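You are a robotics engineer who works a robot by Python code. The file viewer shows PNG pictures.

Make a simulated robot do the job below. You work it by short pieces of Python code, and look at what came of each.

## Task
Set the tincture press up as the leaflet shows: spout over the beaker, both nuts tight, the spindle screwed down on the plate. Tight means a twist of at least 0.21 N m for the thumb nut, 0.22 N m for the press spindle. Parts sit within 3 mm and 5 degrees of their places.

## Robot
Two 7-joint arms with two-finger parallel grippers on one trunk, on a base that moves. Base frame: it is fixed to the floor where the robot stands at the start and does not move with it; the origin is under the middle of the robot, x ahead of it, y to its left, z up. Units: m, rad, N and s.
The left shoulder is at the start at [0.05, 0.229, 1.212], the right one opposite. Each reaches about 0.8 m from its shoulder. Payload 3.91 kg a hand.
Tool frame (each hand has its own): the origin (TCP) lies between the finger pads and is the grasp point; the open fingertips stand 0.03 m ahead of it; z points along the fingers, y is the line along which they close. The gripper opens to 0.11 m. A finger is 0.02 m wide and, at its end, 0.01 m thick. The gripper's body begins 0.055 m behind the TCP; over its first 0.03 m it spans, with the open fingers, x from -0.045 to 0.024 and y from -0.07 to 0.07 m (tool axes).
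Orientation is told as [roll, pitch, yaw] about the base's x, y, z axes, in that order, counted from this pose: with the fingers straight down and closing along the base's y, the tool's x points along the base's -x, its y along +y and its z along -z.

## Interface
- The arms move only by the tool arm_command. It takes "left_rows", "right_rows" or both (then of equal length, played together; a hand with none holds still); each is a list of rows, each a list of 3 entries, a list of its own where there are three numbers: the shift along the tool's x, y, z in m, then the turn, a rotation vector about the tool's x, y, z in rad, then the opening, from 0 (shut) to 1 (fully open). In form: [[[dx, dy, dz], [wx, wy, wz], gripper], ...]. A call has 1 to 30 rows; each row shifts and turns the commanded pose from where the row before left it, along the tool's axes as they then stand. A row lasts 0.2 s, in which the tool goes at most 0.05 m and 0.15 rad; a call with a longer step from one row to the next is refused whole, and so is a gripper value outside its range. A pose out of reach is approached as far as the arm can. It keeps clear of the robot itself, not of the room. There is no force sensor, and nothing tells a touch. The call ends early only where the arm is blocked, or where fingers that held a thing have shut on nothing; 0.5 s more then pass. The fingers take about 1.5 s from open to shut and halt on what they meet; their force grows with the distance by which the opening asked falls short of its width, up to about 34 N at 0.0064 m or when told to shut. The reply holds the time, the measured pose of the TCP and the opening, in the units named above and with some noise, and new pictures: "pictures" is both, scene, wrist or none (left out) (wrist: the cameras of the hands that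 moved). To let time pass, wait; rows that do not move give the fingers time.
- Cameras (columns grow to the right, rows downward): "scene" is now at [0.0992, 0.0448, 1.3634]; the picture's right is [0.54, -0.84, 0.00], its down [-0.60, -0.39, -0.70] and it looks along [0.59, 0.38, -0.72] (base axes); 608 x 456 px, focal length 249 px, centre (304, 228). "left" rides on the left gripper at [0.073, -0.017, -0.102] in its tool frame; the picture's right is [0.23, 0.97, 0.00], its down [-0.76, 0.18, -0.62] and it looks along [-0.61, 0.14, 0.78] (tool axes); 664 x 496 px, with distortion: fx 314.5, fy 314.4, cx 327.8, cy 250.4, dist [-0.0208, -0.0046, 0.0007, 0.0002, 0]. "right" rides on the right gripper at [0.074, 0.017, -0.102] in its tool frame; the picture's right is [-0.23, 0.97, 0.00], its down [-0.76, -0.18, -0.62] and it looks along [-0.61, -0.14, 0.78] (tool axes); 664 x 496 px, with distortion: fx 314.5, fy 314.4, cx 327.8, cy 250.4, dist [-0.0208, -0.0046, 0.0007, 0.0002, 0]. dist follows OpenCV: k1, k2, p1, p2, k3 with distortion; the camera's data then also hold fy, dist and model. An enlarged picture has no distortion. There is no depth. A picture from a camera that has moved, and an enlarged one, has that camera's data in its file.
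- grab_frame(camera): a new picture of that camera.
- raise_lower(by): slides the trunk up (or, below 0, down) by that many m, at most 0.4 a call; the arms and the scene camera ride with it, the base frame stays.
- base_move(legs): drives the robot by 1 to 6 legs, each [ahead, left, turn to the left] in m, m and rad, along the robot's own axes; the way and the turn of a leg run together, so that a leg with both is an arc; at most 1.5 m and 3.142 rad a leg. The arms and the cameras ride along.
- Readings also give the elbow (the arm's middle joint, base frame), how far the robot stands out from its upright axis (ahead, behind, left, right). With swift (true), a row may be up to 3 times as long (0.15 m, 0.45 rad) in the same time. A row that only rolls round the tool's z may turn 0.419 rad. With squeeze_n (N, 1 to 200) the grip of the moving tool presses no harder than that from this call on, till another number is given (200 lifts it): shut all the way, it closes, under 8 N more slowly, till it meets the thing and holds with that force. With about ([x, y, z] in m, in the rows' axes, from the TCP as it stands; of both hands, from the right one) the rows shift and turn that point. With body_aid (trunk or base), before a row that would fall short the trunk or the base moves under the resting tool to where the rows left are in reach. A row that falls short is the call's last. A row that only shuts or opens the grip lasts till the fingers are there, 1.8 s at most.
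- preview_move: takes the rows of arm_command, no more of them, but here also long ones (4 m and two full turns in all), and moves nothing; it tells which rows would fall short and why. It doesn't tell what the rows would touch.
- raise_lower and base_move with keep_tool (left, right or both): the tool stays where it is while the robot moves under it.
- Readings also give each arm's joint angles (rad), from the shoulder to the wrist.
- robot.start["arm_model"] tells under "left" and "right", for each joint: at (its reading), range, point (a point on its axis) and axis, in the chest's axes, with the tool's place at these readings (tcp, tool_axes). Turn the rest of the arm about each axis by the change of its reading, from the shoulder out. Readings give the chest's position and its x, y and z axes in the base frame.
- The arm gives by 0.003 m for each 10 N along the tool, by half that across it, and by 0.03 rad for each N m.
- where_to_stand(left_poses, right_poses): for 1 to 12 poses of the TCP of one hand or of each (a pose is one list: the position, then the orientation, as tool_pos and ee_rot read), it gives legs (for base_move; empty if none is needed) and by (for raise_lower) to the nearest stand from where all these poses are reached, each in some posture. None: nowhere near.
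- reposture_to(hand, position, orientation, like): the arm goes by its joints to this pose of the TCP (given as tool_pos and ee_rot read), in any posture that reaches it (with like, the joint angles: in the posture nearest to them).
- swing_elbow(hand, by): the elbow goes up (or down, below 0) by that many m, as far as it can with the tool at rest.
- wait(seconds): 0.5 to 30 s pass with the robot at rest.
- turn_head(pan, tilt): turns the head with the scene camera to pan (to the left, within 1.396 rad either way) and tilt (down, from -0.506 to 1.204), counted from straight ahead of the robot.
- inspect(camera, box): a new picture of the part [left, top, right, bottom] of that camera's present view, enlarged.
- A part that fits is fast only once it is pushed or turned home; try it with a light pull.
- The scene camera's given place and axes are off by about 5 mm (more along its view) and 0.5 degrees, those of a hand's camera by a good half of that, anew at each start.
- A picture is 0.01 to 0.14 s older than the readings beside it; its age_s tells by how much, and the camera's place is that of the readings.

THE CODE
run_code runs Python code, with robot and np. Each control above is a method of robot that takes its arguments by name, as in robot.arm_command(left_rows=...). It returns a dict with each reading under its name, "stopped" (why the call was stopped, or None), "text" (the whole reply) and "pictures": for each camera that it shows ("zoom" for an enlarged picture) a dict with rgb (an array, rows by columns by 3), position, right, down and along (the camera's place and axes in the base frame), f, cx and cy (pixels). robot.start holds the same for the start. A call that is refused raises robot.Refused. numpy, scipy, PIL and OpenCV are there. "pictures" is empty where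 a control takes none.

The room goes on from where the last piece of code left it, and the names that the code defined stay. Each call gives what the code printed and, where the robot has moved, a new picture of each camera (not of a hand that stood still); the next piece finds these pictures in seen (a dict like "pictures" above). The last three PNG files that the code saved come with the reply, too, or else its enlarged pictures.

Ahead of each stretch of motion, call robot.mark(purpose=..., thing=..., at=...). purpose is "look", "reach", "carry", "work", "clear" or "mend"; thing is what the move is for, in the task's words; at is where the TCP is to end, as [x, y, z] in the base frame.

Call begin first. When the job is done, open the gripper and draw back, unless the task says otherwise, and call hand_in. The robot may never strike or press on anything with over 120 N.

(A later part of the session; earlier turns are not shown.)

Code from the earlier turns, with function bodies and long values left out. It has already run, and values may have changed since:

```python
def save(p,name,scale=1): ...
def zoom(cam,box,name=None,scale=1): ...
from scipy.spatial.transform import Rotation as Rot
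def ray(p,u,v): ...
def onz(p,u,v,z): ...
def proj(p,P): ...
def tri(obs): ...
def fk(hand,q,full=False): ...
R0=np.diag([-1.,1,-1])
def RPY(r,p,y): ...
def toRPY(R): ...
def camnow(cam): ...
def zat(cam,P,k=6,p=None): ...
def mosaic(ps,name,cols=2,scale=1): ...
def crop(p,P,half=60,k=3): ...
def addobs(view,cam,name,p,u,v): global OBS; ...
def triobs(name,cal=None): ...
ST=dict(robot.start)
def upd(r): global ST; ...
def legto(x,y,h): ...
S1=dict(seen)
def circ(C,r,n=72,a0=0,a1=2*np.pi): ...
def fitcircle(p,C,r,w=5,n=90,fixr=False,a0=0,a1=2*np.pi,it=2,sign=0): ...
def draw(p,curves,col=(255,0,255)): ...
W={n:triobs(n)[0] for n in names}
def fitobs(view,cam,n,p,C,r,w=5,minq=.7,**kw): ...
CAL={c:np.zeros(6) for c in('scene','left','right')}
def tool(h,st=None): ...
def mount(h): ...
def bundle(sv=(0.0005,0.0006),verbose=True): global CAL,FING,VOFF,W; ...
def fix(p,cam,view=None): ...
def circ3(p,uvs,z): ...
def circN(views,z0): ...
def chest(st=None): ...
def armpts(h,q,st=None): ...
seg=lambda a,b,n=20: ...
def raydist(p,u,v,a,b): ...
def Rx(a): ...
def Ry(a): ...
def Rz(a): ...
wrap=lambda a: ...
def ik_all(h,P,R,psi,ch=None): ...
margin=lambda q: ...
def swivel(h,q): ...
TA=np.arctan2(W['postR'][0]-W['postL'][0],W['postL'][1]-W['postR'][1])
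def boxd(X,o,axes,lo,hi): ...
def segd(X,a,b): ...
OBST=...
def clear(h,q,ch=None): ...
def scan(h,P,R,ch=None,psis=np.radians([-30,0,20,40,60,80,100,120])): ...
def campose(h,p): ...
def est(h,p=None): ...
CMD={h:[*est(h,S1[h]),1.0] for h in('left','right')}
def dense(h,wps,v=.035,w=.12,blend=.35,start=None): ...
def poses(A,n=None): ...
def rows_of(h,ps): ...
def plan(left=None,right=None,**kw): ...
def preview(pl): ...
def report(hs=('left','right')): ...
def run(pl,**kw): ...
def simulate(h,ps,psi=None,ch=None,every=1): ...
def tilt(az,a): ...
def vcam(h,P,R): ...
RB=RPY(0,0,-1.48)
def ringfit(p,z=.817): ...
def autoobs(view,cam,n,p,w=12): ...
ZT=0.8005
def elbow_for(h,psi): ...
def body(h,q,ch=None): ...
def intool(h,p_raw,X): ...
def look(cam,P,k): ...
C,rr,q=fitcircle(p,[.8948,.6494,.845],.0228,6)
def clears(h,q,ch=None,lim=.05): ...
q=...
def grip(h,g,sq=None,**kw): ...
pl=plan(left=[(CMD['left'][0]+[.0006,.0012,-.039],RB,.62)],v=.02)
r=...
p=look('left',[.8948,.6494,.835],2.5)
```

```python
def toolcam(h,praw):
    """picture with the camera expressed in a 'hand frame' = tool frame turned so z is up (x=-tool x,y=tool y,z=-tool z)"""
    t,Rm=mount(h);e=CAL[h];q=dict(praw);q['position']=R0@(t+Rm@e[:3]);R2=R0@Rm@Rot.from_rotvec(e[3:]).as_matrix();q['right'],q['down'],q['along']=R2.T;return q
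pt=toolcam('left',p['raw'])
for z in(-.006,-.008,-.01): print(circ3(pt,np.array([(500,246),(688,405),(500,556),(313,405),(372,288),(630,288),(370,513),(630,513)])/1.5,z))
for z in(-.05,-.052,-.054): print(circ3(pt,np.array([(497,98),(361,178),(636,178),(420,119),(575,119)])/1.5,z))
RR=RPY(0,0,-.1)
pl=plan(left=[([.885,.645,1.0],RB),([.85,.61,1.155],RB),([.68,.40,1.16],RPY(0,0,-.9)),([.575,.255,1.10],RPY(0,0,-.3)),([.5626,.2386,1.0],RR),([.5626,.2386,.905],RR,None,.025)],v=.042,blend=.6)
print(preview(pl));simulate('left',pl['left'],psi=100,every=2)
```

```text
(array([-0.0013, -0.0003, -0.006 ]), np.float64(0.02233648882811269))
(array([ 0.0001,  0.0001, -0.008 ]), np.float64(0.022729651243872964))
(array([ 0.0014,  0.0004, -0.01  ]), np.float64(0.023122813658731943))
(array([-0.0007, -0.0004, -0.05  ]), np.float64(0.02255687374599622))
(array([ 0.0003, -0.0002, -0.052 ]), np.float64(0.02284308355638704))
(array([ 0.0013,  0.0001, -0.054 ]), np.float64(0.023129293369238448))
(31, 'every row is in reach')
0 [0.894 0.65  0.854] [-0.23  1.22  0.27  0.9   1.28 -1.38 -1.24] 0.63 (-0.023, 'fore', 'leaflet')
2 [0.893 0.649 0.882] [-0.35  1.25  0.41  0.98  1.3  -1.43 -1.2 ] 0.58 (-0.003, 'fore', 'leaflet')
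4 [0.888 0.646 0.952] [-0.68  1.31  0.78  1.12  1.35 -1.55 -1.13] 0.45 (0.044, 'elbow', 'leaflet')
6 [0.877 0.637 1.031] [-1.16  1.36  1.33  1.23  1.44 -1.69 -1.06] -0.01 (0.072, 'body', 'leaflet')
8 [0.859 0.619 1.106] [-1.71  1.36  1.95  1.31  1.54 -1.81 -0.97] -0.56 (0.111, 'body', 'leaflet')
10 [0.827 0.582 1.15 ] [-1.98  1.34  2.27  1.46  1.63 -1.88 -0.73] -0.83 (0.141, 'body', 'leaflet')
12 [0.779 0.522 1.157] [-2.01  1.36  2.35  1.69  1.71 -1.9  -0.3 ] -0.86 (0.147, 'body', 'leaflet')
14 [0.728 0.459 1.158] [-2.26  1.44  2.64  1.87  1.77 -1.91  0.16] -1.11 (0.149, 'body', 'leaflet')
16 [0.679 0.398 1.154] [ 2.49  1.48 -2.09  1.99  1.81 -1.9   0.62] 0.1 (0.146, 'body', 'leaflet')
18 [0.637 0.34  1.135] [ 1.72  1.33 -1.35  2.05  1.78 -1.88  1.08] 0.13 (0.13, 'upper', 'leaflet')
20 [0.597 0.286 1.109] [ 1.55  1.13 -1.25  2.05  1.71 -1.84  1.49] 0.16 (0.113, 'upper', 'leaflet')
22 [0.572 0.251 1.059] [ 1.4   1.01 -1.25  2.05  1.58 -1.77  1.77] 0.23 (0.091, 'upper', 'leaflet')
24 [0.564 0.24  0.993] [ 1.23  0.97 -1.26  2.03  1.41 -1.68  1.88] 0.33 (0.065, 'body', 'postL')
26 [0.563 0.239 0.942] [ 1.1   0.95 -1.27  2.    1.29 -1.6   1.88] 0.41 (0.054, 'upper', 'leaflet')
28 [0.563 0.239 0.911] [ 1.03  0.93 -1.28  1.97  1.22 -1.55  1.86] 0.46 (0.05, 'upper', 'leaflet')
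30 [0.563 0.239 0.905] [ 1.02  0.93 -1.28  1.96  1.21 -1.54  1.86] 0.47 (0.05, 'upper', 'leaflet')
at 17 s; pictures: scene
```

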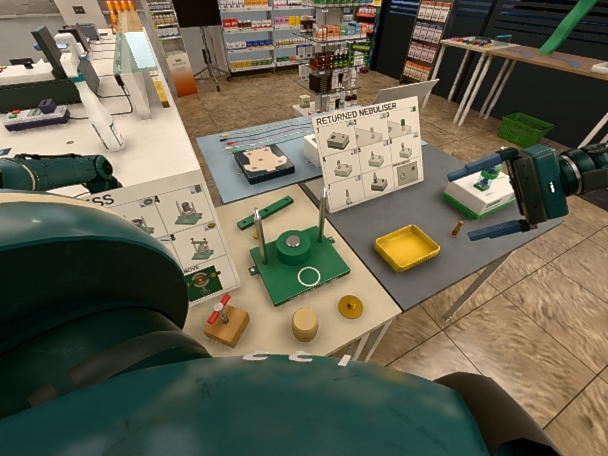

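```python
OBST['spindle']=lambda X:segd(X,W['spindle']-[0,0,.03],W['spindle']-[0,0,.1])-.04
robot.mark(purpose='carry',thing='beaker',at=[.5626,.2386,.871])
pl=plan(left=[([.885,.645,1.0],RB),([.85,.61,1.155],RB),([.68,.40,1.16],RPY(0,0,-.9)),([.575,.255,1.11],RPY(0,0,-.25)),([.5626,.2386,1.03],RR)],v=.042,blend=.6)
pv=preview(pl);print(pv)
if pv[1].startswith('every'): r=run(pl)
pl=plan(left=[([.5626,.2386,.885],RR)],v=.03);print(preview(pl));simulate('left',pl['left'],every=3)
```

```text
(27, 'every row is in reach')
left pos [0.5629 0.2392 1.0315] rpy [0.0, 0.005, -0.1] w 0.0444 | err mm [0.3 0.6 1.5] mrad [0.5 5.  0. ]
    q [-0.801, 2.412, 0.632, 2.033, 1.965, -1.04, 1.798] psi 53 elbow [0.6344, 0.4943, 1.3679] (0.091, 'body', 'postL') chest [0.1475, 0.4468, 1.2125] t 22.9
(8, 'every row is in reach')
0 [0.563 0.239 1.028] [-0.82  2.42  0.64  2.03  1.95 -1.03  1.81] 0.15 (0.088, 'body', 'postL')
3 [0.563 0.239 0.958] [-1.02  2.42  0.64  2.01  1.76 -0.93  1.91] 0.13 (0.057, 'body', 'postL')
6 [0.563 0.239 0.887] [-1.24  2.45  0.67  1.93  1.59 -0.84  1.98] -0.09 (0.057, 'body', 'postL')
7 [0.563 0.239 0.885] [-1.25  2.45  0.67  1.93  1.58 -0.84  1.99] -0.1 (0.057, 'body', 'postL')
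at 23 s; pictures: scene, left
```

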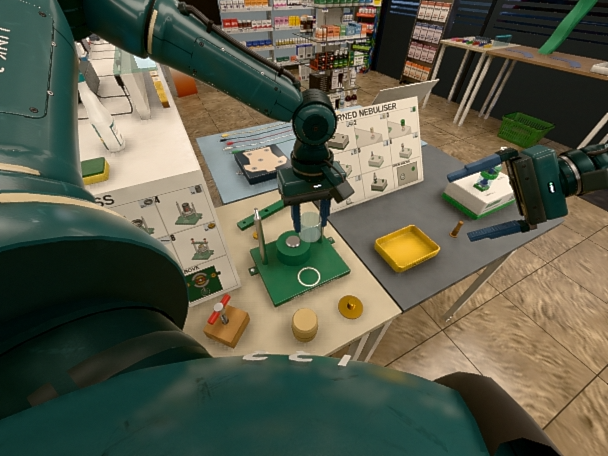

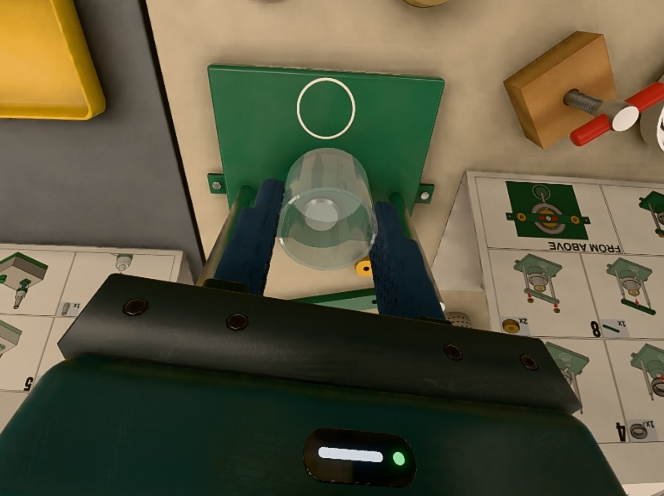

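```python
for n in('ring','spindle'): autoobs(4,'left',n,look('left',W[n],4)['raw'])
print(preview(plan(left=[([.5626,.2386,.866],RR)],v=.03)))
r=run(plan(left=[([.5626,.2386,.882],RR)],v=.03))
P,R=est('left');print(P)
pa=look('left',W['ring']+[0,0,.02],2.5);pb=look('scene',W['ring']+[0,0,.02],6);pc=look('right',W['ring']+[0,0,.02],5)
for p in(pa,pb,pc): print(ringfit(p,W['ring'][2]))
print(campose('left',pa['raw'])[0])
mosaic([draw(p,[circ(W['ring'],.0269,36),circ(P+R[:,2]*.052,.0228,36)]) for p in(pa,pb,pc)],'a.png')
```

```text
4 left ring [1.8 0.1] 26.88 6332 True
4 left spindle [ 1.4 -0.2] 9.0 1.0 True
(9, 'left hand would fall short: row 8 (row 8: joint 1, 2 at its end (1 is at the shoulder); short by 0.014 m and 0.0 rad; another posture of the arm reaches the last pose; with body_aid the robot looks for a place from which the rows are in reach)')
left pos [0.5631 0.2387 0.8828] rpy [0.001, -0.004, -0.103] w 0.0444 | err mm [0.5 0.1 0.8] mrad [ 0.6 -4.1 -3. ]
    q [-1.164, 2.56, 0.513, 1.925, 1.674, -0.702, 1.979] psi 43 elbow [0.641, 0.4168, 1.3008] (0.056, 'body', 'postL') chest [0.1483, 0.4474, 1.2125] t 25.1
[0.5631 0.2386 0.8831]
(array([0.5624, 0.2383, 0.8193]), np.float64(0.026803414961015504), 3563)
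(array([0.5632, 0.2387, 0.8193]), np.float64(0.026968496324534144), 810)
(array([0.5634, 0.2393, 0.8193]), np.float64(0.026994187265614596), 2030)
[0.563  0.2384 0.8834]
at 25 s; pictures: scene, left, a.png
```

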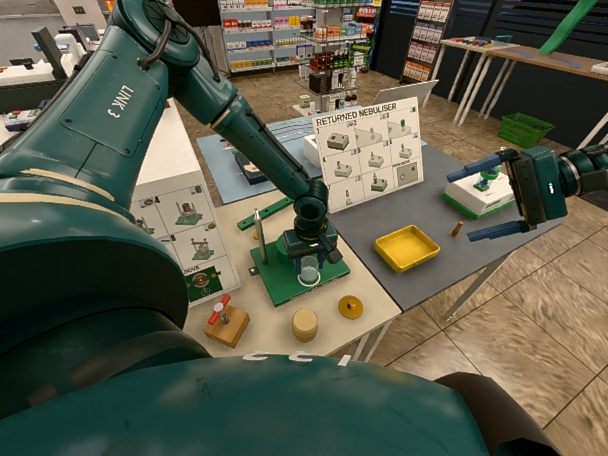

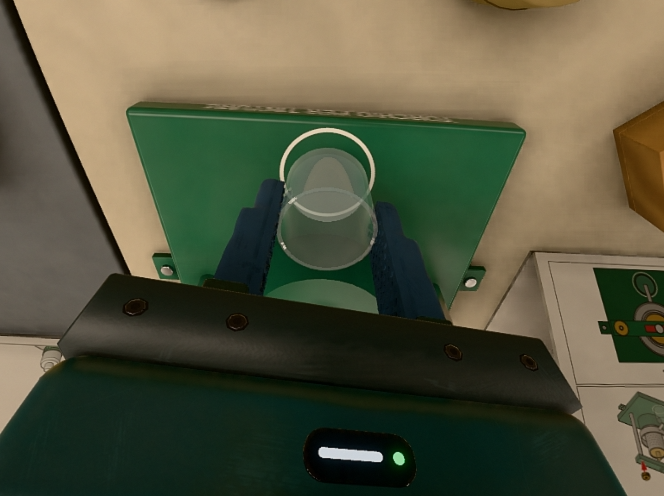

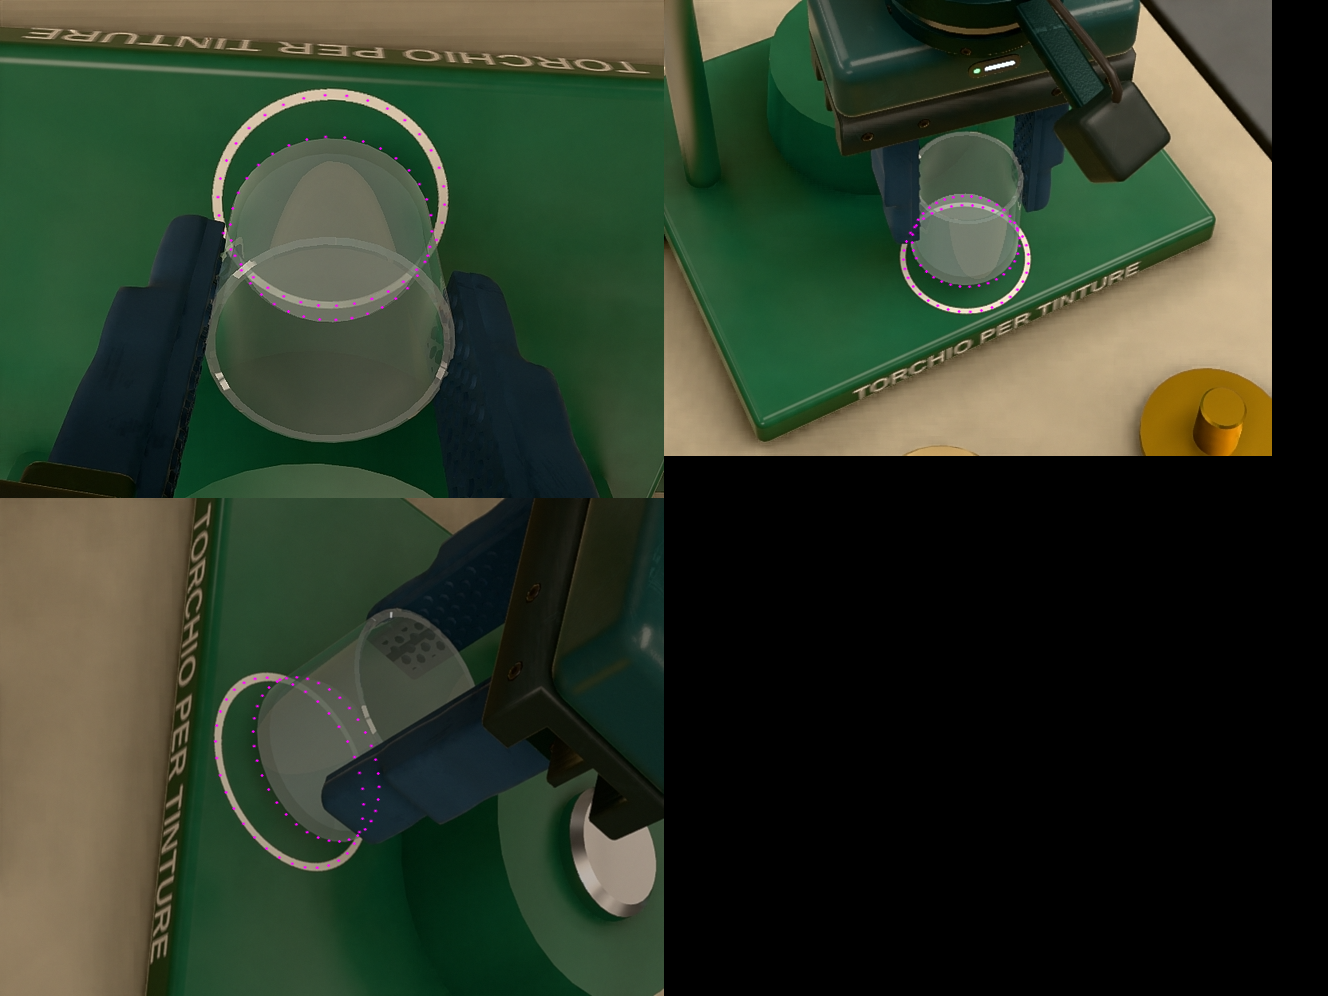

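```python
def trunk(by,**kw):
    c0=np.array(ST['chest position']);r=upd(robot.raise_lower(by=by,**kw));d=np.array(ST['chest position'])-c0
    for h in CMD:
        if kw.get('keep_tool') not in(h,'both'): CMD[h][0]=CMD[h][0]+d
    print(r['stopped'],d);report();return r
for c,p in(('left',pa),('scene',pb),('right',pc)): autoobs(5,c,'ring',p['raw'])
r=trunk(-0.012)
P,R=est('left');print(P)
pa=look('left',W['ring']+[0,0,.02],2.5);pb=look('scene',W['ring']+[0,0,.02],6);pc=look('right',W['ring']+[0,0,.02],5)
for p in(pa,pb,pc): print(ringfit(p,W['ring'][2]))
print(campose('left',pa['raw'])[0])
mosaic([draw(p,[circ(ringfit(p,W['ring'][2])[0],.0228,36)]) for p in(pa,pb,pc)],'a.png')
```

```text
5 left ring [-0.2 -0.3] 26.8 3563 True
5 scene ring [0.5 0.1] 26.97 810 True
5 right ring [0.8 0.7] 26.99 2030 True
None [-0.0006 -0.0008 -0.0121]
left pos [0.5622 0.2386 0.8712] rpy [0.001, -0.004, -0.103] w 0.0444 | err mm [0.2 0.8 1.3] mrad [ 0.6 -4.1 -3. ]
    q [-1.161, 2.56, 0.511, 1.927, 1.679, -0.702, 1.977] psi 43 elbow [0.6383, 0.4199, 1.2895] (0.056, 'body', 'postL') chest [0.1477, 0.4466, 1.2004] t 25.9
right pos [ 0.4265 -0.0127  1.0772] rpy [0.948, 0.298, -0.727] w 0.1096 | err mm [ 2.1  3.1 -0.7] mrad [0.4 2.  0.3]
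    q [1.318, 0.318, -1.068, 0.965, -1.04, 1.604, -2.571] psi 118 elbow [0.0832, -0.0084, 1.1328] (0.319, 'body', 'postR') chest [0.1477, 0.4466, 1.2004] t 25.9
[0.5627 0.239  0.8716]
(array([0.5623, 0.2394, 0.8193]), np.float64(0.026679771047870563), 3488)
(array([0.5636, 0.2389, 0.8193]), np.float64(0.02703692652132153), 808)
(array([0.5616, 0.2391, 0.8193]), np.float64(0.02688142256732404), 2012)
[0.5633 0.2394 0.8719]
at 26 s; pictures: scene, right, left, a.png
```

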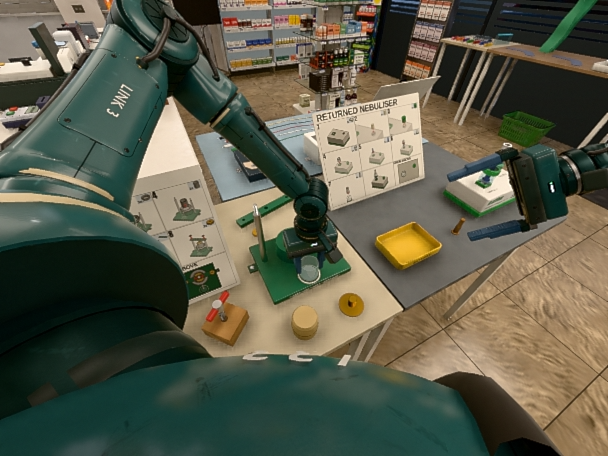

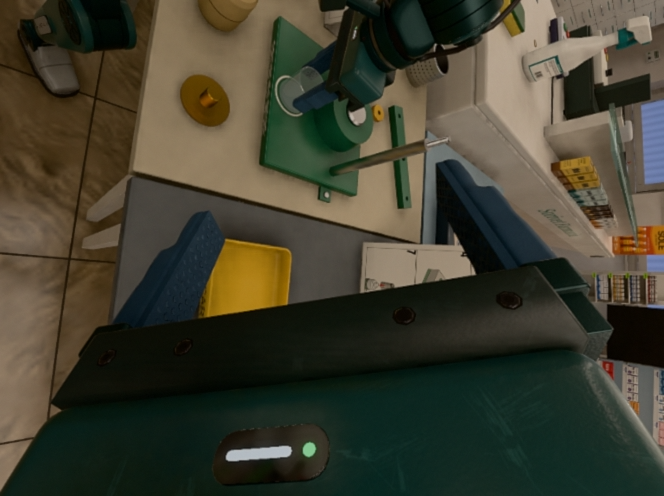

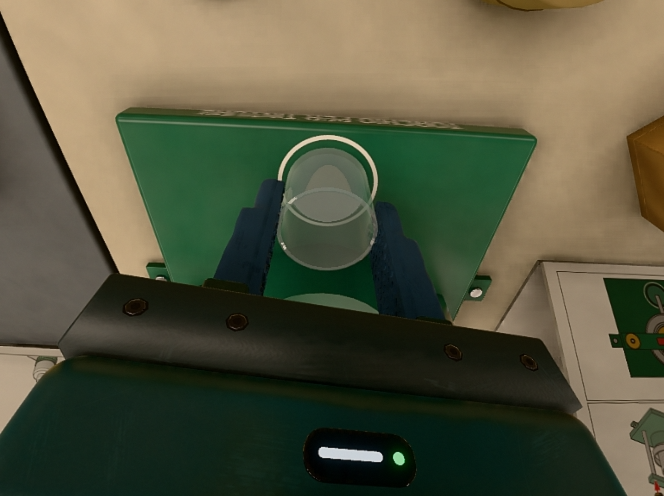

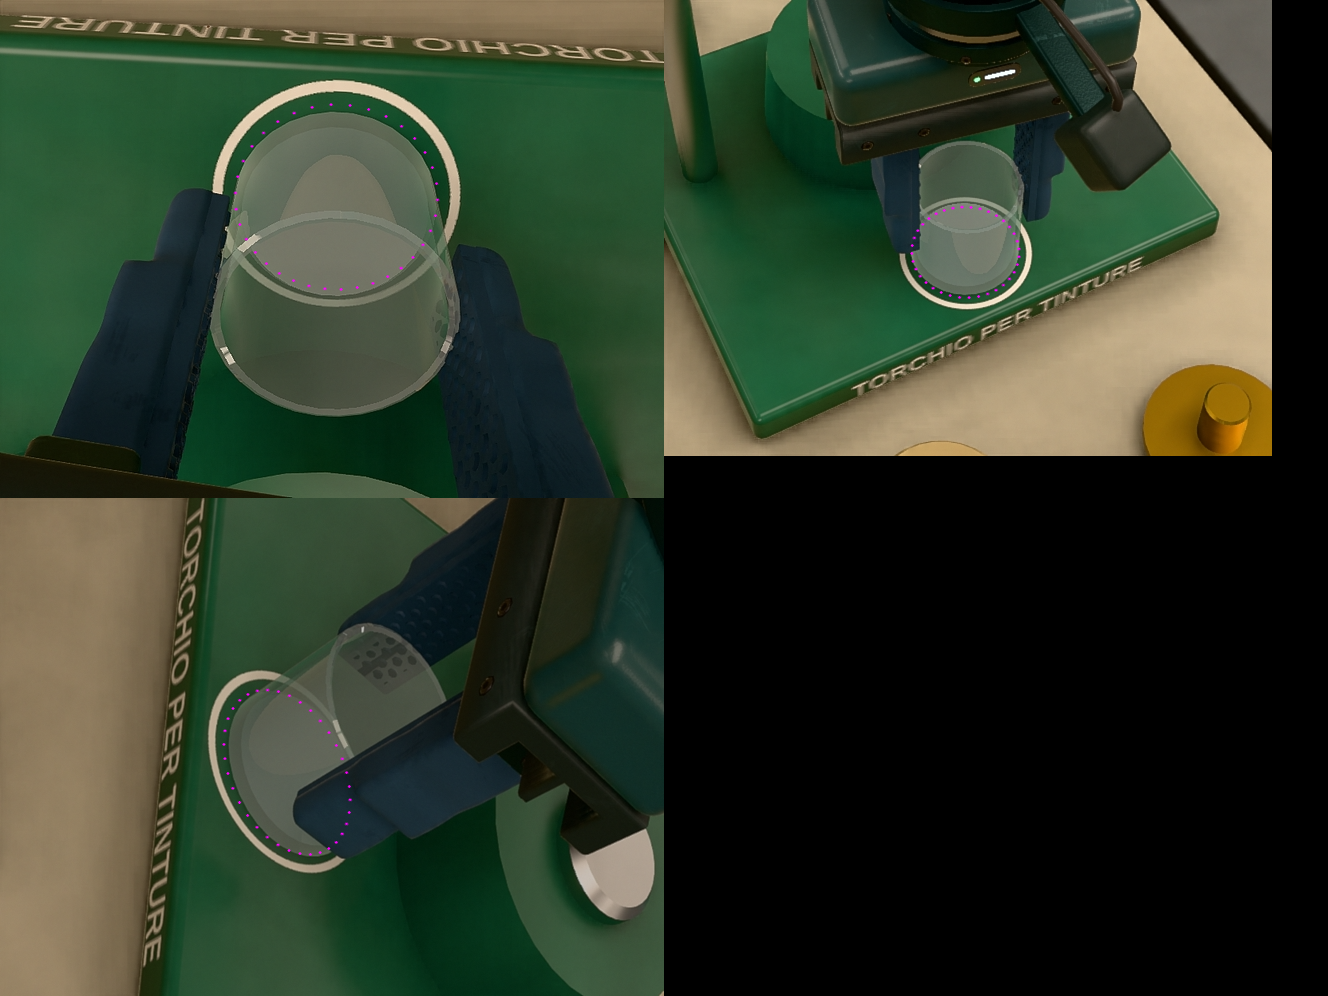

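```python
print(preview({'left':[(CMD['left'][0]+[-.001,0,-.0012],CMD['left'][1],0.)]}))
PANC=np.array([.5012,.6062,.8335]);spout=np.arctan2(.6846-.6062,.4665-.5013);dth=wrap(np.pi+TA-spout);print(np.degrees(spout),np.degrees(dth))
def chs(x,y,hd,z): return np.array([x,y,z]),Rz(hd)
for nm,ch in(('A up',chs(.1477,.4466,-.9735,1.28)),('B',chs(.12,.42,-.6,1.25))):
  for phi in(-65,-35):
    ph=np.radians(phi)
    for yw in(ph+np.pi/2,ph-np.pi/2):
        print(nm,phi,round(np.degrees(yw)),'pick');scan('left',[PANC[0]+.053*np.cos(ph),PANC[1]+.053*np.sin(ph),.85],RPY(0,0,yw),ch,np.radians([40,60,80]))
        print(' place');scan('left',[W['boss'][0]+.053*np.cos(ph+dth),W['boss'][1]+.053*np.sin(ph+dth),.908],RPY(0,0,yw+dth),ch,np.radians([40,60,80]))
```

```text
(1, 'every row is in reach')
113.93536029312388 69.98492489544527
A up -65 25 pick
 place
   60 [ 1.6   0.89 -2.23  1.46 -1.47  0.94  0.03] 0.33 (0.033, 'body', 'postL')
   80 [ 1.25  0.97 -1.68  1.46 -1.72  1.17  0.02] 0.83 (0.033, 'body', 'postL')
A up -65 -155 pick
 place
   60 [ 1.6   0.89 -2.23  1.46  1.67 -0.94  0.03] 0.33 (-0.002, 'cam', 'postL')
   80 [ 1.25  0.97 -1.68  1.46  1.42 -1.17  0.02] 0.83 (-0.002, 'cam', 'postL')
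A up -35 55 pick
   40 [ 1.38  1.81 -2.55  2.24  0.63 -0.72  2.78] 0.01 (0.031, 'cam', 'spindle')
   40 [ 1.38  1.81 -2.55  2.24 -2.51  0.72 -0.36] 0.01 (0.031, 'cam', 'spindle')
 place
   60 [ 1.63  0.96 -2.27  1.57  1.61 -0.92 -2.54] 0.29 (0.021, 'body', 'postL')
   60 [ 1.63  0.96 -2.27  1.57 -1.53  0.92  0.6 ] 0.29 (0.021, 'body', 'postL')
   80 [ 1.21  1.06 -1.66  1.57  1.38 -1.17 -2.56] 0.44 (0.021, 'body', 'postL')
   80 [ 1.21  1.06 -1.66  1.57 -1.76  1.17  0.58] 0.84 (0.021, 'body', 'postL')
A up -35 -125 pick
   40 [ 1.38  1.81 -2.55  2.24  0.63 -0.72 -0.36] 0.01 (0.037, 'body', 'spindle')
   40 [ 1.38  1.81 -2.55  2.24 -2.51  0.72  2.78] 0.01 (0.037, 'body', 'spindle')
 place
   60 [ 1.63  0.96 -2.27  1.57  1.61 -0.92  0.6 ] 0.29 (-0.02, 'cam', 'postL')
   60 [ 1.63  0.96 -2.27  1.57 -1.53  0.92 -2.54] 0.29 (-0.02, 'cam', 'postL')
   80 [ 1.21  1.06 -1.66  1.57  1.38 -1.17  0.58] 0.84 (-0.02, 'cam', 'postL')
   80 [ 1.21  1.06 -1.66  1.57 -1.76  1.17 -2.56] 0.44 (-0.02, 'cam', 'postL')
B -65 25 pick
   60 [ 1.59  1.36 -2.46  2.19  0.97 -0.9   2.08] 0.1 (0.013, 'body', 'spindle')
   60 [ 1.59  1.36 -2.46  2.19 -2.17  0.9  -1.06] 0.1 (0.013, 'body', 'spindle')
   80 [-0.06  1.36 -0.66  2.19  0.93 -1.15  1.86] 0.32 (0.013, 'body', 'spindle')
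   80 [-0.06  1.36 -0.66  2.19 -2.21  1.15 -1.28] 0.32 (0.013, 'body', 'spindle')
 place
   40 [ 1.68  0.24 -2.5   1.01  2.26 -0.93  2.74] 0.07 (0.033, 'body', 'postL')
   40 [ 1.68  0.24 -2.5   1.01 -0.88  0.93 -0.41] 0.07 (0.033, 'body', 'postL')
   60 [ 1.56  0.35 -2.15  1.01  1.9  -1.08  2.83] 0.17 (0.033, 'body', 'postL')
   60 [ 1.56  0.35 -2.15  1.01 -1.24  1.08 -0.31] 0.41 (0.033, 'body', 'postL')
   80 [ 1.39  0.42 -1.78  1.01  1.58 -1.24  2.87] 0.14 (0.033, 'body', 'postL')
   80 [ 1.39  0.42 -1.78  1.01 -1.56  1.24 -0.28] 0.76 (0.033, 'body', 'postL')
B -65 -155 pick
   60 [ 1.59  1.36 -2.46  2.19  0.97 -0.9  -1.06] 0.1 (0.013, 'body', 'spindle')
   60 [ 1.59  1.36 -2.46  2.19 -2.17  0.9   2.08] 0.1 (0.013, 'body', 'spindle')
   80 [-0.06  1.36 -0.66  2.19  0.93 -1.15 -1.28] 0.32 (0.013, 'body', 'spindle')
   80 [-0.06  1.36 -0.66  2.19 -2.21  1.15  1.86] 0.32 (0.013, 'body', 'spindle')
 place
   40 [ 1.68  0.24 -2.5   1.01  2.26 -0.93 -0.41] 0.07 (-0.002, 'cam', 'postL')
   40 [ 1.68  0.24 -2.5   1.01 -0.88  0.93  2.74] 0.07 (-0.002, 'cam', 'postL')
   60 [ 1.56  0.35 -2.15  1.01  1.9  -1.08 -0.31] 0.41 (-0.002, 'cam', 'postL')
   60 [ 1.56  0.35 -2.15  1.01 -1.24  1.08  2.83] 0.17 (-0.002, 'cam', 'postL')
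   80 [ 1.39  0.42 -1.78  1.01  1.58 -1.24 -0.28] 0.76 (-0.002, 'cam', 'postL')
   80 [ 1.39  0.42 -1.78  1.01 -1.56  1.24  2.87] 0.14 (-0.002, 'cam', 'postL')
B -35 55 pick
   40 [-1.11  2.    0.1   2.13  1.03 -0.61  2.69] 0.04 (0.031, 'cam', 'spindle')
   40 [-1.11  2.    0.1   2.13 -2.11  0.61 -0.45] 0.04 (0.031, 'cam', 'spindle')
   60 [ 1.64  1.42 -2.48  2.13  1.04 -0.88  2.46] 0.09 (0.031, 'cam', 'spindle')
   60 [ 1.64  1.42 -2.48  2.13 -2.1   0.88 -0.68] 0.09 (0.031, 'cam', 'spindle')
   80 [-0.28  1.35 -0.39  2.13  0.98 -1.15  2.27] 0.38 (0.031, 'cam', 'spindle')
   80 [-0.28  1.35 -0.39  2.13 -2.16  1.15 -0.88] 0.38 (0.031, 'cam', 'spindle')
 place
   40 [ 1.74  0.31 -2.52  1.17  2.2  -0.87 -2.97] 0.04 (0.021, 'body', 'postL')
   40 [ 1.74  0.31 -2.52  1.17 -0.94  0.87  0.17] 0.05 (0.021, 'body', 'postL')
   60 [ 1.59  0.44 -2.17  1.17  1.85 -1.04 -2.86] 0.14 (0.021, 'body', 'postL')
   60 [ 1.59  0.44 -2.17  1.17 -1.29  1.04  0.28] 0.39 (0.021, 'body', 'postL')
   80 [ 1.4   0.52 -1.79  1.17  1.55 -1.23 -2.83] 0.17 (0.021, 'body', 'postL')
   80 [ 1.4   0.52 -1.79  1.17 -1.59  1.23  0.31] 0.77 (0.021, 'body', 'postL')
B -35 -125 pick
   40 [-1.11  2.    0.1   2.13  1.03 -0.61 -0.45] 0.04 (0.037, 'body', 'spindle')
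   40 [-1.11  2.    0.1   2.13 -2.11  0.61  2.69] 0.04 (0.037, 'body', 'spindle')
   60 [ 1.64  1.42 -2.48  2.13  1.04 -0.88 -0.68] 0.09 (0.037, 'body', 'spindle')
   60 [ 1.64  1.42 -2.48  2.13 -2.1   0.88  2.46] 0.09 (0.037, 'body', 'spindle')
   80 [-0.28  1.35 -0.39  2.13  0.98 -1.15 -0.88] 0.38 (0.037, 'body', 'spindle')
   80 [-0.28  1.35 -0.39  2.13 -2.16  1.15  2.27] 0.38 (0.037, 'body', 'spindle')
 place
   40 [ 1.74  0.31 -2.52  1.17  2.2  -0.87  0.17] 0.05 (-0.02, 'cam', 'postL')
   40 [ 1.74  0.31 -2.52  1.17 -0.94  0.87 -2.97] 0.04 (-0.02, 'cam', 'postL')
   60 [ 1.59  0.44 -2.17  1.17  1.85 -1.04  0.28] 0.39 (-0.02, 'cam', 'postL')
   60 [ 1.59  0.44 -2.17  1.17 -1.29  1.04 -2.86] 0.14 (-0.02, 'cam', 'postL')
   80 [ 1.4   0.52 -1.79  1.17  1.55 -1.23  0.31] 0.77 (-0.02, 'cam', 'postL')
   80 [ 1.4   0.52 -1.79  1.17 -1.59  1.23 -2.83] 0.17 (-0.02, 'cam', 'postL')
at 26 s; pictures: scene
```

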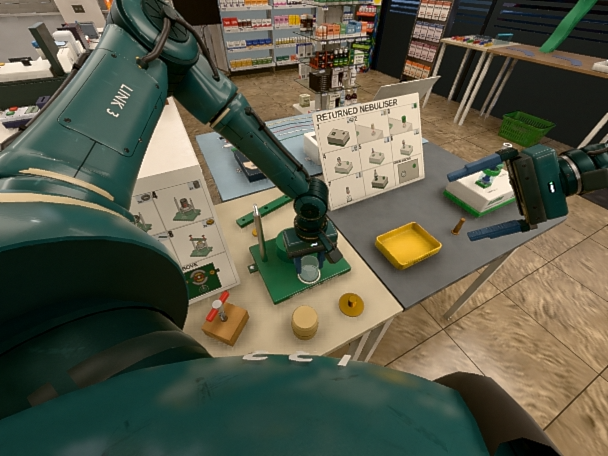

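```python
P=CMD['left'][0]+[-.001,0,-.0012];R=CMD['left'][1]
r=run({'left':[(P,R,0.),(P,R,0.)]})
robot.mark(purpose='clear',thing='beaker',at=[.64,.42,1.16])
r=grip('left',.62)
chC=chs(.15,.50,np.radians(42),1.2)
for phi,yw in((-45,45),(90,0),(138,-132),(-95,175)):
    ph=np.radians(phi);yw=np.radians(yw)
    print(phi,round(np.degrees(yw)),'pick');scan('right',[PANC[0]+.053*np.cos(ph),PANC[1]+.053*np.sin(ph),.85],RPY(0,0,yw),chC,np.radians([75,100]))
    print(' place');scan('right',[W['boss'][0]+.053*np.cos(ph+dth),W['boss'][1]+.053*np.sin(ph+dth),.908],RPY(0,0,yw+dth),chC,np.radians([75,100]))
print('basket');scan('right',[.883,.4894,.88],RPY(0,0,.6),chC,np.radians([50,75,100]))
print('basket up');scan('right',[.80,.33,1.10],RPY(0,0,.6),chC,np.radians([50,75,100]))
print('basket place');scan('right',[.654,.245,.95],RPY(0,0,.6),chC,np.radians([50,75,100]))
pa=look('left',W['ring']+[0,0,.02],2.5);pc=look('right',W['ring']+[0,0,.02],5)
mosaic([draw(p,[circ(ringfit(p,W['ring'][2])[0],.0228,36)]) for p in(pa,pc)],'a.png')
```

```text
left pos [0.5624 0.2397 0.8708] rpy [0.001, -0.004, -0.103] w 0.0444 | err mm [1.4 1.9 2.1] mrad [ 0.6 -4.1 -3. ]
    q [-1.162, 2.564, 0.511, 1.929, 1.674, -0.698, 1.984] psi 43 elbow [0.6408, 0.4169, 1.2933] (0.058, 'body', 'postL') chest [0.1478, 0.4464, 1.2004] t 26.6
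left pos [0.5624 0.2397 0.8708] rpy [0.001, -0.002, -0.103] w 0.0684 | err mm [1.4 1.9 2.1] mrad [ 0.8 -2.1 -3. ]
    q [-1.162, 2.562, 0.511, 1.929, 1.674, -0.698, 1.984] psi 43 elbow [0.6408, 0.4169, 1.2933] (0.057, 'body', 'postL') chest [0.1479, 0.4464, 1.2004] t 27.6
-45 45 pick
   75 [ 1.49  0.92 -2.07  2.14  1.19 -1.13  1.27] 0.37 (0.038, 'body', 'spindle')
   75 [ 1.49  0.92 -2.07  2.14 -1.95  1.13 -1.87] 0.37 (0.038, 'body', 'spindle')
   100 [ 0.84  0.97 -1.32  2.14  1.04 -1.48  1.09] 0.37 (0.012, 'elbow', 'postL')
   100 [ 0.84  0.97 -1.32  2.14 -2.1   1.48 -2.05] 0.37 (0.012, 'elbow', 'postL')
 place
   75 [ 1.43  1.88 -1.81  1.9   1.49 -1.21 -1.25] 0.62 (0.026, 'body', 'postL')
   75 [ 1.43  1.88 -1.81  1.9  -1.65  1.21  1.9 ] 0.62 (0.026, 'body', 'postL')
   100 [-0.89  1.09  0.84  1.9   1.25 -1.56 -1.32] 0.26 (0.026, 'body', 'postL')
   100 [-0.89  1.09  0.84  1.9  -1.89  1.56  1.82] 0.26 (0.026, 'body', 'postL')
   100 [ 2.25  2.06 -2.3   1.9   1.25 -1.56 -1.32] 0.26 (0.026, 'body', 'postL')
   100 [ 2.25  2.06 -2.3   1.9  -1.89  1.56  1.82] 0.26 (0.026, 'body', 'postL')
90 0 pick
   75 [ 1.5   0.57 -2.04  1.96  1.31 -1.13  2.19] 0.52 (0.094, 'body', 'leaflet')
   75 [ 1.5   0.57 -2.04  1.96 -1.83  1.13 -0.95] 0.52 (0.094, 'body', 'leaflet')
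   100 [ 1.08  0.65 -1.54  1.96  1.11 -1.47  2.06] 0.54 (0.027, 'upper', 'postL')
   100 [ 1.08  0.65 -1.54  1.96 -2.04  1.47 -1.08] 0.54 (0.027, 'upper', 'postL')
 place
   75 [ 1.46  2.13 -1.9   2.25  1.34 -1.2  -0.34] 0.27 (0.025, 'body', 'postL')
   75 [ 1.46  2.13 -1.9   2.25 -1.8   1.2   2.8 ] 0.2 (0.025, 'body', 'postL')
   100 [-1.11  0.83  0.98  2.25  1.18 -1.58 -0.46] 0.04 (0.025, 'body', 'postL')
   100 [-1.11  0.83  0.98  2.25 -1.96  1.58  2.68] 0.04 (0.025, 'body', 'postL')
   100 [ 2.03  2.31 -2.16  2.25  1.18 -1.58 -0.46] 0.25 (0.025, 'body', 'postL')
   100 [ 2.03  2.31 -2.16  2.25 -1.96  1.58  2.68] 0.25 (0.025, 'body', 'postL')
138 -132 pick
   75 [ 1.51  0.54 -2.08  2.08  1.24 -1.13 -1.61] 0.43 (0.097, 'body', 'spindle')
   75 [ 1.51  0.54 -2.08  2.08 -1.91  1.13  1.53] 0.43 (0.097, 'body', 'spindle')
   100 [ 1.08  0.64 -1.61  2.08  1.07 -1.48 -1.77] 0.43 (0.029, 'upper', 'postL')
   100 [ 1.08  0.64 -1.61  2.08 -2.08  1.48  1.37] 0.43 (0.029, 'upper', 'postL')
 place
   75 [ 1.48  2.23 -1.91  2.17  1.38 -1.2   1.78] 0.33 (0.024, 'body', 'postR')
   75 [ 1.48  2.23 -1.91  2.17 -1.76  1.2  -1.36] 0.33 (0.024, 'body', 'postR')
   100 [-1.15  0.75  1.06  2.17  1.2  -1.58  1.67] 0.0 (0.024, 'body', 'postR')
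   100 [-1.15  0.75  1.06  2.17 -1.94  1.58 -1.47] 0.0 (0.024, 'body', 'postR')
   100 [ 1.99  2.39 -2.08  2.17  1.2  -1.58  1.67] 0.18 (0.024, 'body', 'postR')
   100 [ 1.99  2.39 -2.08  2.17 -1.94  1.58 -1.47] 0.18 (0.024, 'body', 'postR')
-95 175 pick
   75 [ 1.49  0.89 -2.13  2.27  1.1  -1.14 -0.82] 0.24 (0.01, 'body', 'spindle')
   75 [ 1.49  0.89 -2.13  2.27 -2.05  1.14  2.32] 0.24 (0.01, 'body', 'spindle')
   100 [ 0.84  0.97 -1.41  2.27  0.98 -1.49 -1.03] 0.24 (0.01, 'body', 'spindle')
   100 [ 0.84  0.97 -1.41  2.27 -2.17  1.49  2.11] 0.24 (0.01, 'body', 'spindle')
 place
   75 [ 1.47  1.96 -1.84  1.84  1.51 -1.21  2.62] 0.38 (0.022, 'body', 'postR')
   75 [ 1.47  1.96 -1.84  1.84 -1.63  1.21 -0.52] 0.6 (0.022, 'body', 'postR')
   100 [-0.98  1.02  0.95  1.84  1.26 -1.56  2.56] 0.17 (0.022, 'body', 'postR')
   100 [-0.98  1.02  0.95  1.84 -1.88  1.56 -0.59] 0.17 (0.022, 'body', 'postR')
   100 [ 2.16  2.12 -2.19  1.84  1.26 -1.56  2.56] 0.38 (0.022, 'body', 'postR')
   100 [ 2.16  2.12 -2.19  1.84 -1.88  1.56 -0.59] 0.38 (0.022, 'body', 'postR')
basket
   50 [ 1.64  0.82 -2.35  0.85  2.14 -1.08  0.  ] 0.22 (0.031, 'cam', 'gusset')
   75 [ 1.4   0.9  -1.77  0.85  1.71 -1.25  0.07] 0.75 (0.019, 'fore', 'leaflet')
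   100 [ 1.12  0.88 -1.15  0.85  1.32 -1.44  0.06] 0.57 (-0.003, 'fore', 'leaflet')
basket up
   50 [-0.12  2.18 -0.28  1.52  2.23 -1.26 -0.07] 0.38 (0.098, 'body', 'leaflet')
   75 [-0.01  1.89 -0.05  1.52  1.89 -1.53  0.07] 0.48 (0.098, 'body', 'leaflet')
   100 [ 2.22  1.53 -1.96  1.52  1.58 -1.83  0.12] 0.18 (0.098, 'body', 'leaflet')
   100 [-0.92  1.61  1.18  1.52  1.58 -1.83  0.12] 0.18 (0.098, 'body', 'leaflet')
basket place
   50 [ 0.59  2.14 -1.24  2.09  1.77 -0.88  0.1 ] 0.42 (0.017, 'body', 'postR')
   75 [ 1.31  2.09 -1.64  2.09  1.54 -1.26  0.14] 0.42 (0.017, 'body', 'postR')
   100 [-1.14  0.96  1.15  2.09  1.33 -1.64  0.09] 0.01 (0.016, 'body', 'postR')
   100 [ 2.    2.18 -1.99  2.09  1.33 -1.64  0.09] 0.37 (0.017, 'body', 'postR')
at 28 s; pictures: scene, left, a.png
```

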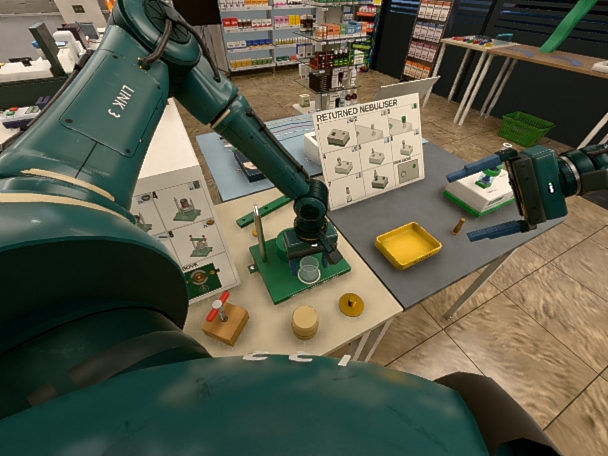

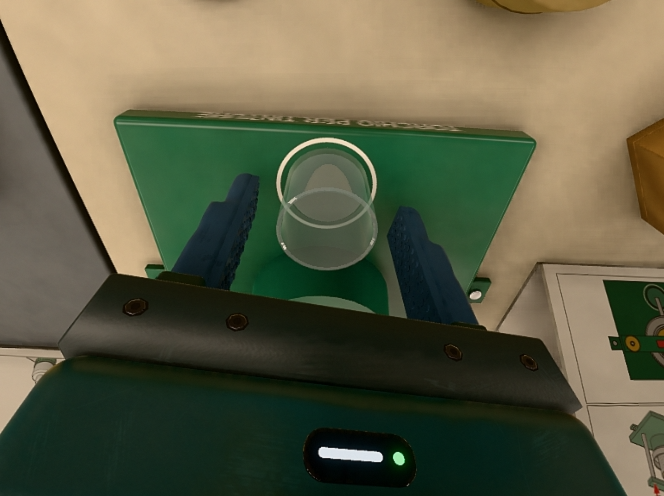

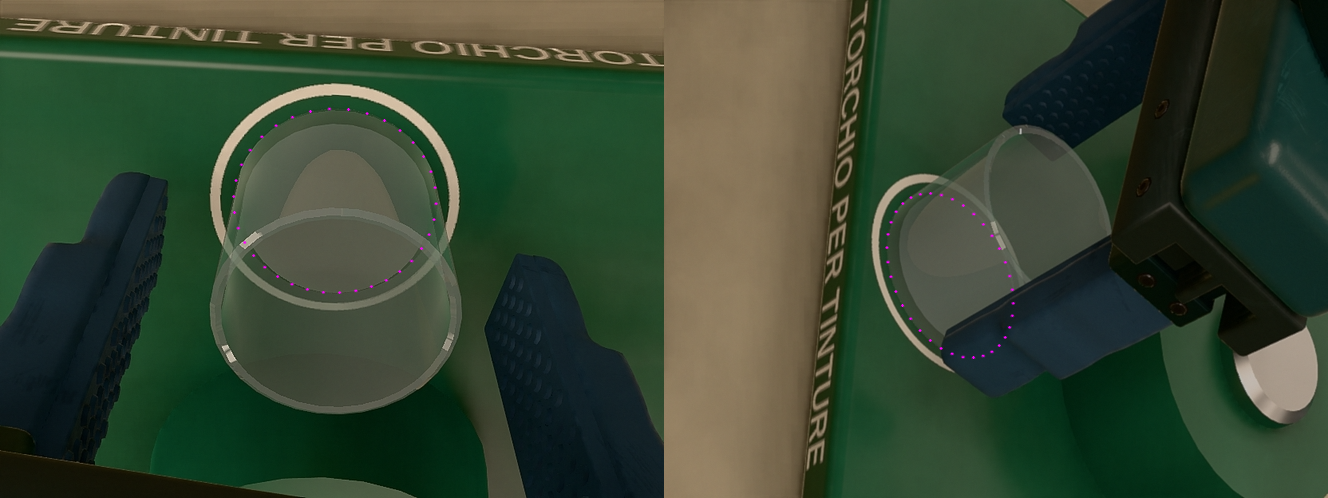

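```python
CMD['left'][0]=CMD['left'][0]+[.001,.001,.001]
CMD['right'][0]=est('right')[0]
def stand_tf(x,y,hd):
    c,Rc=chest();h0=np.arctan2(Rc[1,0],Rc[0,0]);Rr=Rz(hd-h0);t=np.array([x,y,0])-Rr@np.array([c[0],c[1],0]);return Rr,t
STC=(.15,.50,np.radians(42));Rr,t=stand_tf(*STC)
PHI=np.radians(140);GP=PANC+.053*np.array([np.cos(PHI),np.sin(PHI),0]);GP[2]=1.02;RGP=RPY(0,0,PHI+np.pi/2)
Pn=Rr.T@(GP-t);Rn=Rr.T@RGP;print(Pn,toRPY(Rn))
Rmid=tilt(1.05,.45)@RPY(0,0,-2.35)
pl=plan(left=[([.5626,.2386,.97],RR,.62),([.60,.36,1.13],RR,.62)],right=[((CMD['right'][0]+Pn)/2,Rmid,.6),(Pn,Rn,.2)],w=.14)
pv=preview(pl);print(pv);simulate('right',pl['right'],psi=100,every=4);simulate('left',pl['left'],every=6)
if pv[1].startswith('every'): r=run(pl)
```

```text
[0.2449 0.1197 1.02  ] [0.     0.     2.3077]
(26, 'every row is in reach')
0 [ 0.425 -0.012  1.078] [ 1.46  0.37 -1.39  0.98 -0.77  1.48 -2.64] 0.36 (0.318, 'body', 'postR')
4 [0.397 0.008 1.069] [ 1.44  0.54 -1.37  1.35 -0.96  1.32 -1.99] 0.69 (0.319, 'body', 'postR')
8 [0.364 0.032 1.058] [ 1.44  0.62 -1.35  1.61 -1.18  1.33 -1.26] 0.68 (0.316, 'body', 'postR')
12 [0.332 0.056 1.048] [ 1.44  0.64 -1.35  1.77 -1.31  1.45 -0.58] 0.56 (0.312, 'cam', 'postR')
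16 [0.302 0.078 1.038] [ 1.42  0.7  -1.33  2.01 -1.49  1.47  0.14] 0.51 (0.319, 'cam', 'postR')
20 [0.272 0.1   1.029] [ 1.41  0.69 -1.34  2.16 -1.61  1.6   0.84] 0.35 (0.341, 'cam', 'postR')
24 [0.246 0.119 1.02 ] [ 1.4   0.64 -1.35  2.24 -1.61  1.74  1.42] 0.27 (0.355, 'body', 'postR')
25 [0.245 0.12  1.02 ] [ 1.4   0.64 -1.36  2.24 -1.61  1.74  1.44] 0.26 (0.355, 'body', 'postR')
0 [0.562 0.239 0.87 ] [-1.17  2.56  0.51  1.93  1.68 -0.7   1.98] -0.01 (0.057, 'body', 'postL')
6 [0.562 0.239 0.928] [-0.98  2.54  0.49  2.    1.83 -0.76  1.89] 0.02 (0.057, 'body', 'postL')
12 [0.572 0.269 1.01 ] [-0.65  2.47  0.39  2.11  2.03 -0.87  1.72] 0.09 (0.057, 'body', 'postL')
18 [0.589 0.325 1.084] [-0.24  2.42  0.16  2.19  2.23 -1.    1.47] 0.14 (0.119, 'body', 'postL')
24 [0.6  0.36 1.13] [ 0.    2.45  0.    2.19  2.35 -1.11  1.3 ] 0.11 (0.163, 'body', 'postL')
25 [0.6  0.36 1.13] [ 0.    2.45  0.    2.19  2.35 -1.11  1.3 ] 0.11 (0.164, 'body', 'postL')
left pos [0.5998 0.3595 1.1309] rpy [-0.001, -0.004, -0.103] w 0.0684 | err mm [-0.2 -0.5  0.9] mrad [-1.4 -3.9 -3. ]
    q [-0.183, 1.958, 0.461, 2.187, 2.026, -1.553, 1.607] psi 77 elbow [0.6245, 0.6614, 1.3175] (0.167, 'body', 'postL') chest [0.1481, 0.4462, 1.1992] t 33.0
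right pos [0.244  0.1173 1.0199] rpy [0.002, 0.003, 2.308] w 0.0238 | err mm [-0.9 -2.4 -0.1] mrad [-3.6 -0.5  0.3]
    q [1.684, 0.67, -1.642, 2.243, -1.506, 1.517, 1.426] psi 85 elbow [-0.0183, -0.0323, 1.2274] (0.357, 'body', 'postR') chest [0.1481, 0.4462, 1.1992] t 33.0
at 33 s; pictures: scene, right, left
```

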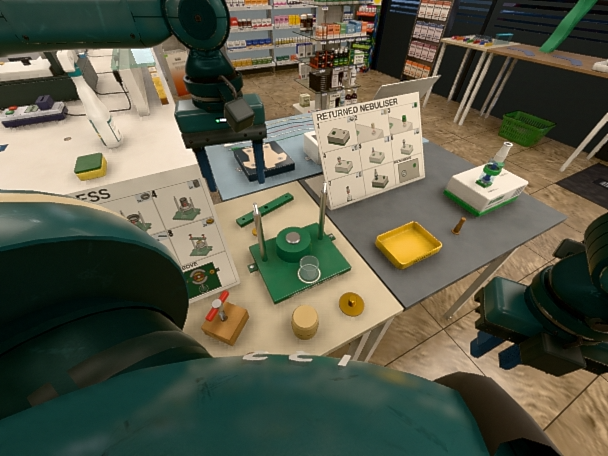

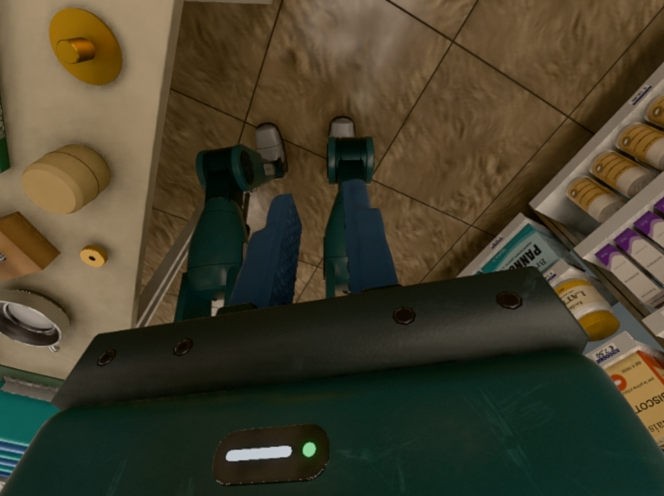

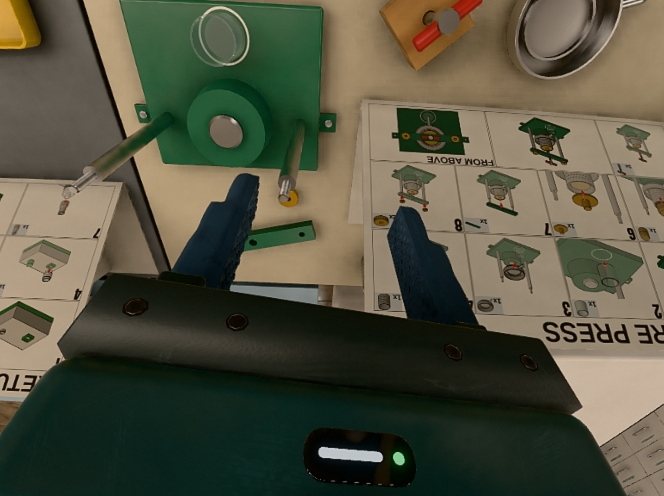

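```python
S6=dict(seen);R6=fix(S6['right'],'right')
sh6=fix(zoom('right',[430,40,664,340]),'right')
print([onz(R6,u,v,0) for u,v in[(457,276),(500,235)]])
R1c=fix(S1['right'],'right',1);print([onz(R1c,u,v,0) for u,v in[(36,174),(3,5),(60,352)]])
save(sh6,'a.png',1.6)
lf=zoom('left',[340,85,664,350]);save({'rgb':lf['rgb'][::-1,::-1]},'b.png',1.8)
save(crop(S1['right'],(60,170),170,3),'c.png')
for n in('boss','postL','postR','spindle','barC','barL'): autoobs(6,'left',n,look('left',W[n],6)['raw'])
for n in('plate','nut1'): autoobs(6,'right',n,look('right',W[n],6)['raw'],w=20)
```

```text
[array([-0.7784,  0.6533,  0.    ]), array([-0.7717,  0.3758,  0.    ])]
[array([-0.6773, -0.7745,  0.    ]), array([-0.6921, -0.1082,  0.    ]), array([-0.7772, -2.3229,  0.    ])]
6 left boss [1.5 1.4] 17.0 1.0 True
6 left postL [-0.1  0.2] 3.0 0.43 False
6 left postR [-0.6 -0.7] 3.0 0.53 False
6 left spindle [1.1 1.4] 9.0 0.77 True
6 left barC [1.9 1.5] 6.9 1.0 True
6 left barL [1.9 1.5] 4.85 1.0 True
6 right plate [ 0.1 -2.6] 8.0 0.78 True
6 right nut1 [ 0.3 -3.7] 4.3 1.0 True
at 33 s; pictures: a.png, b.png, c.png
```

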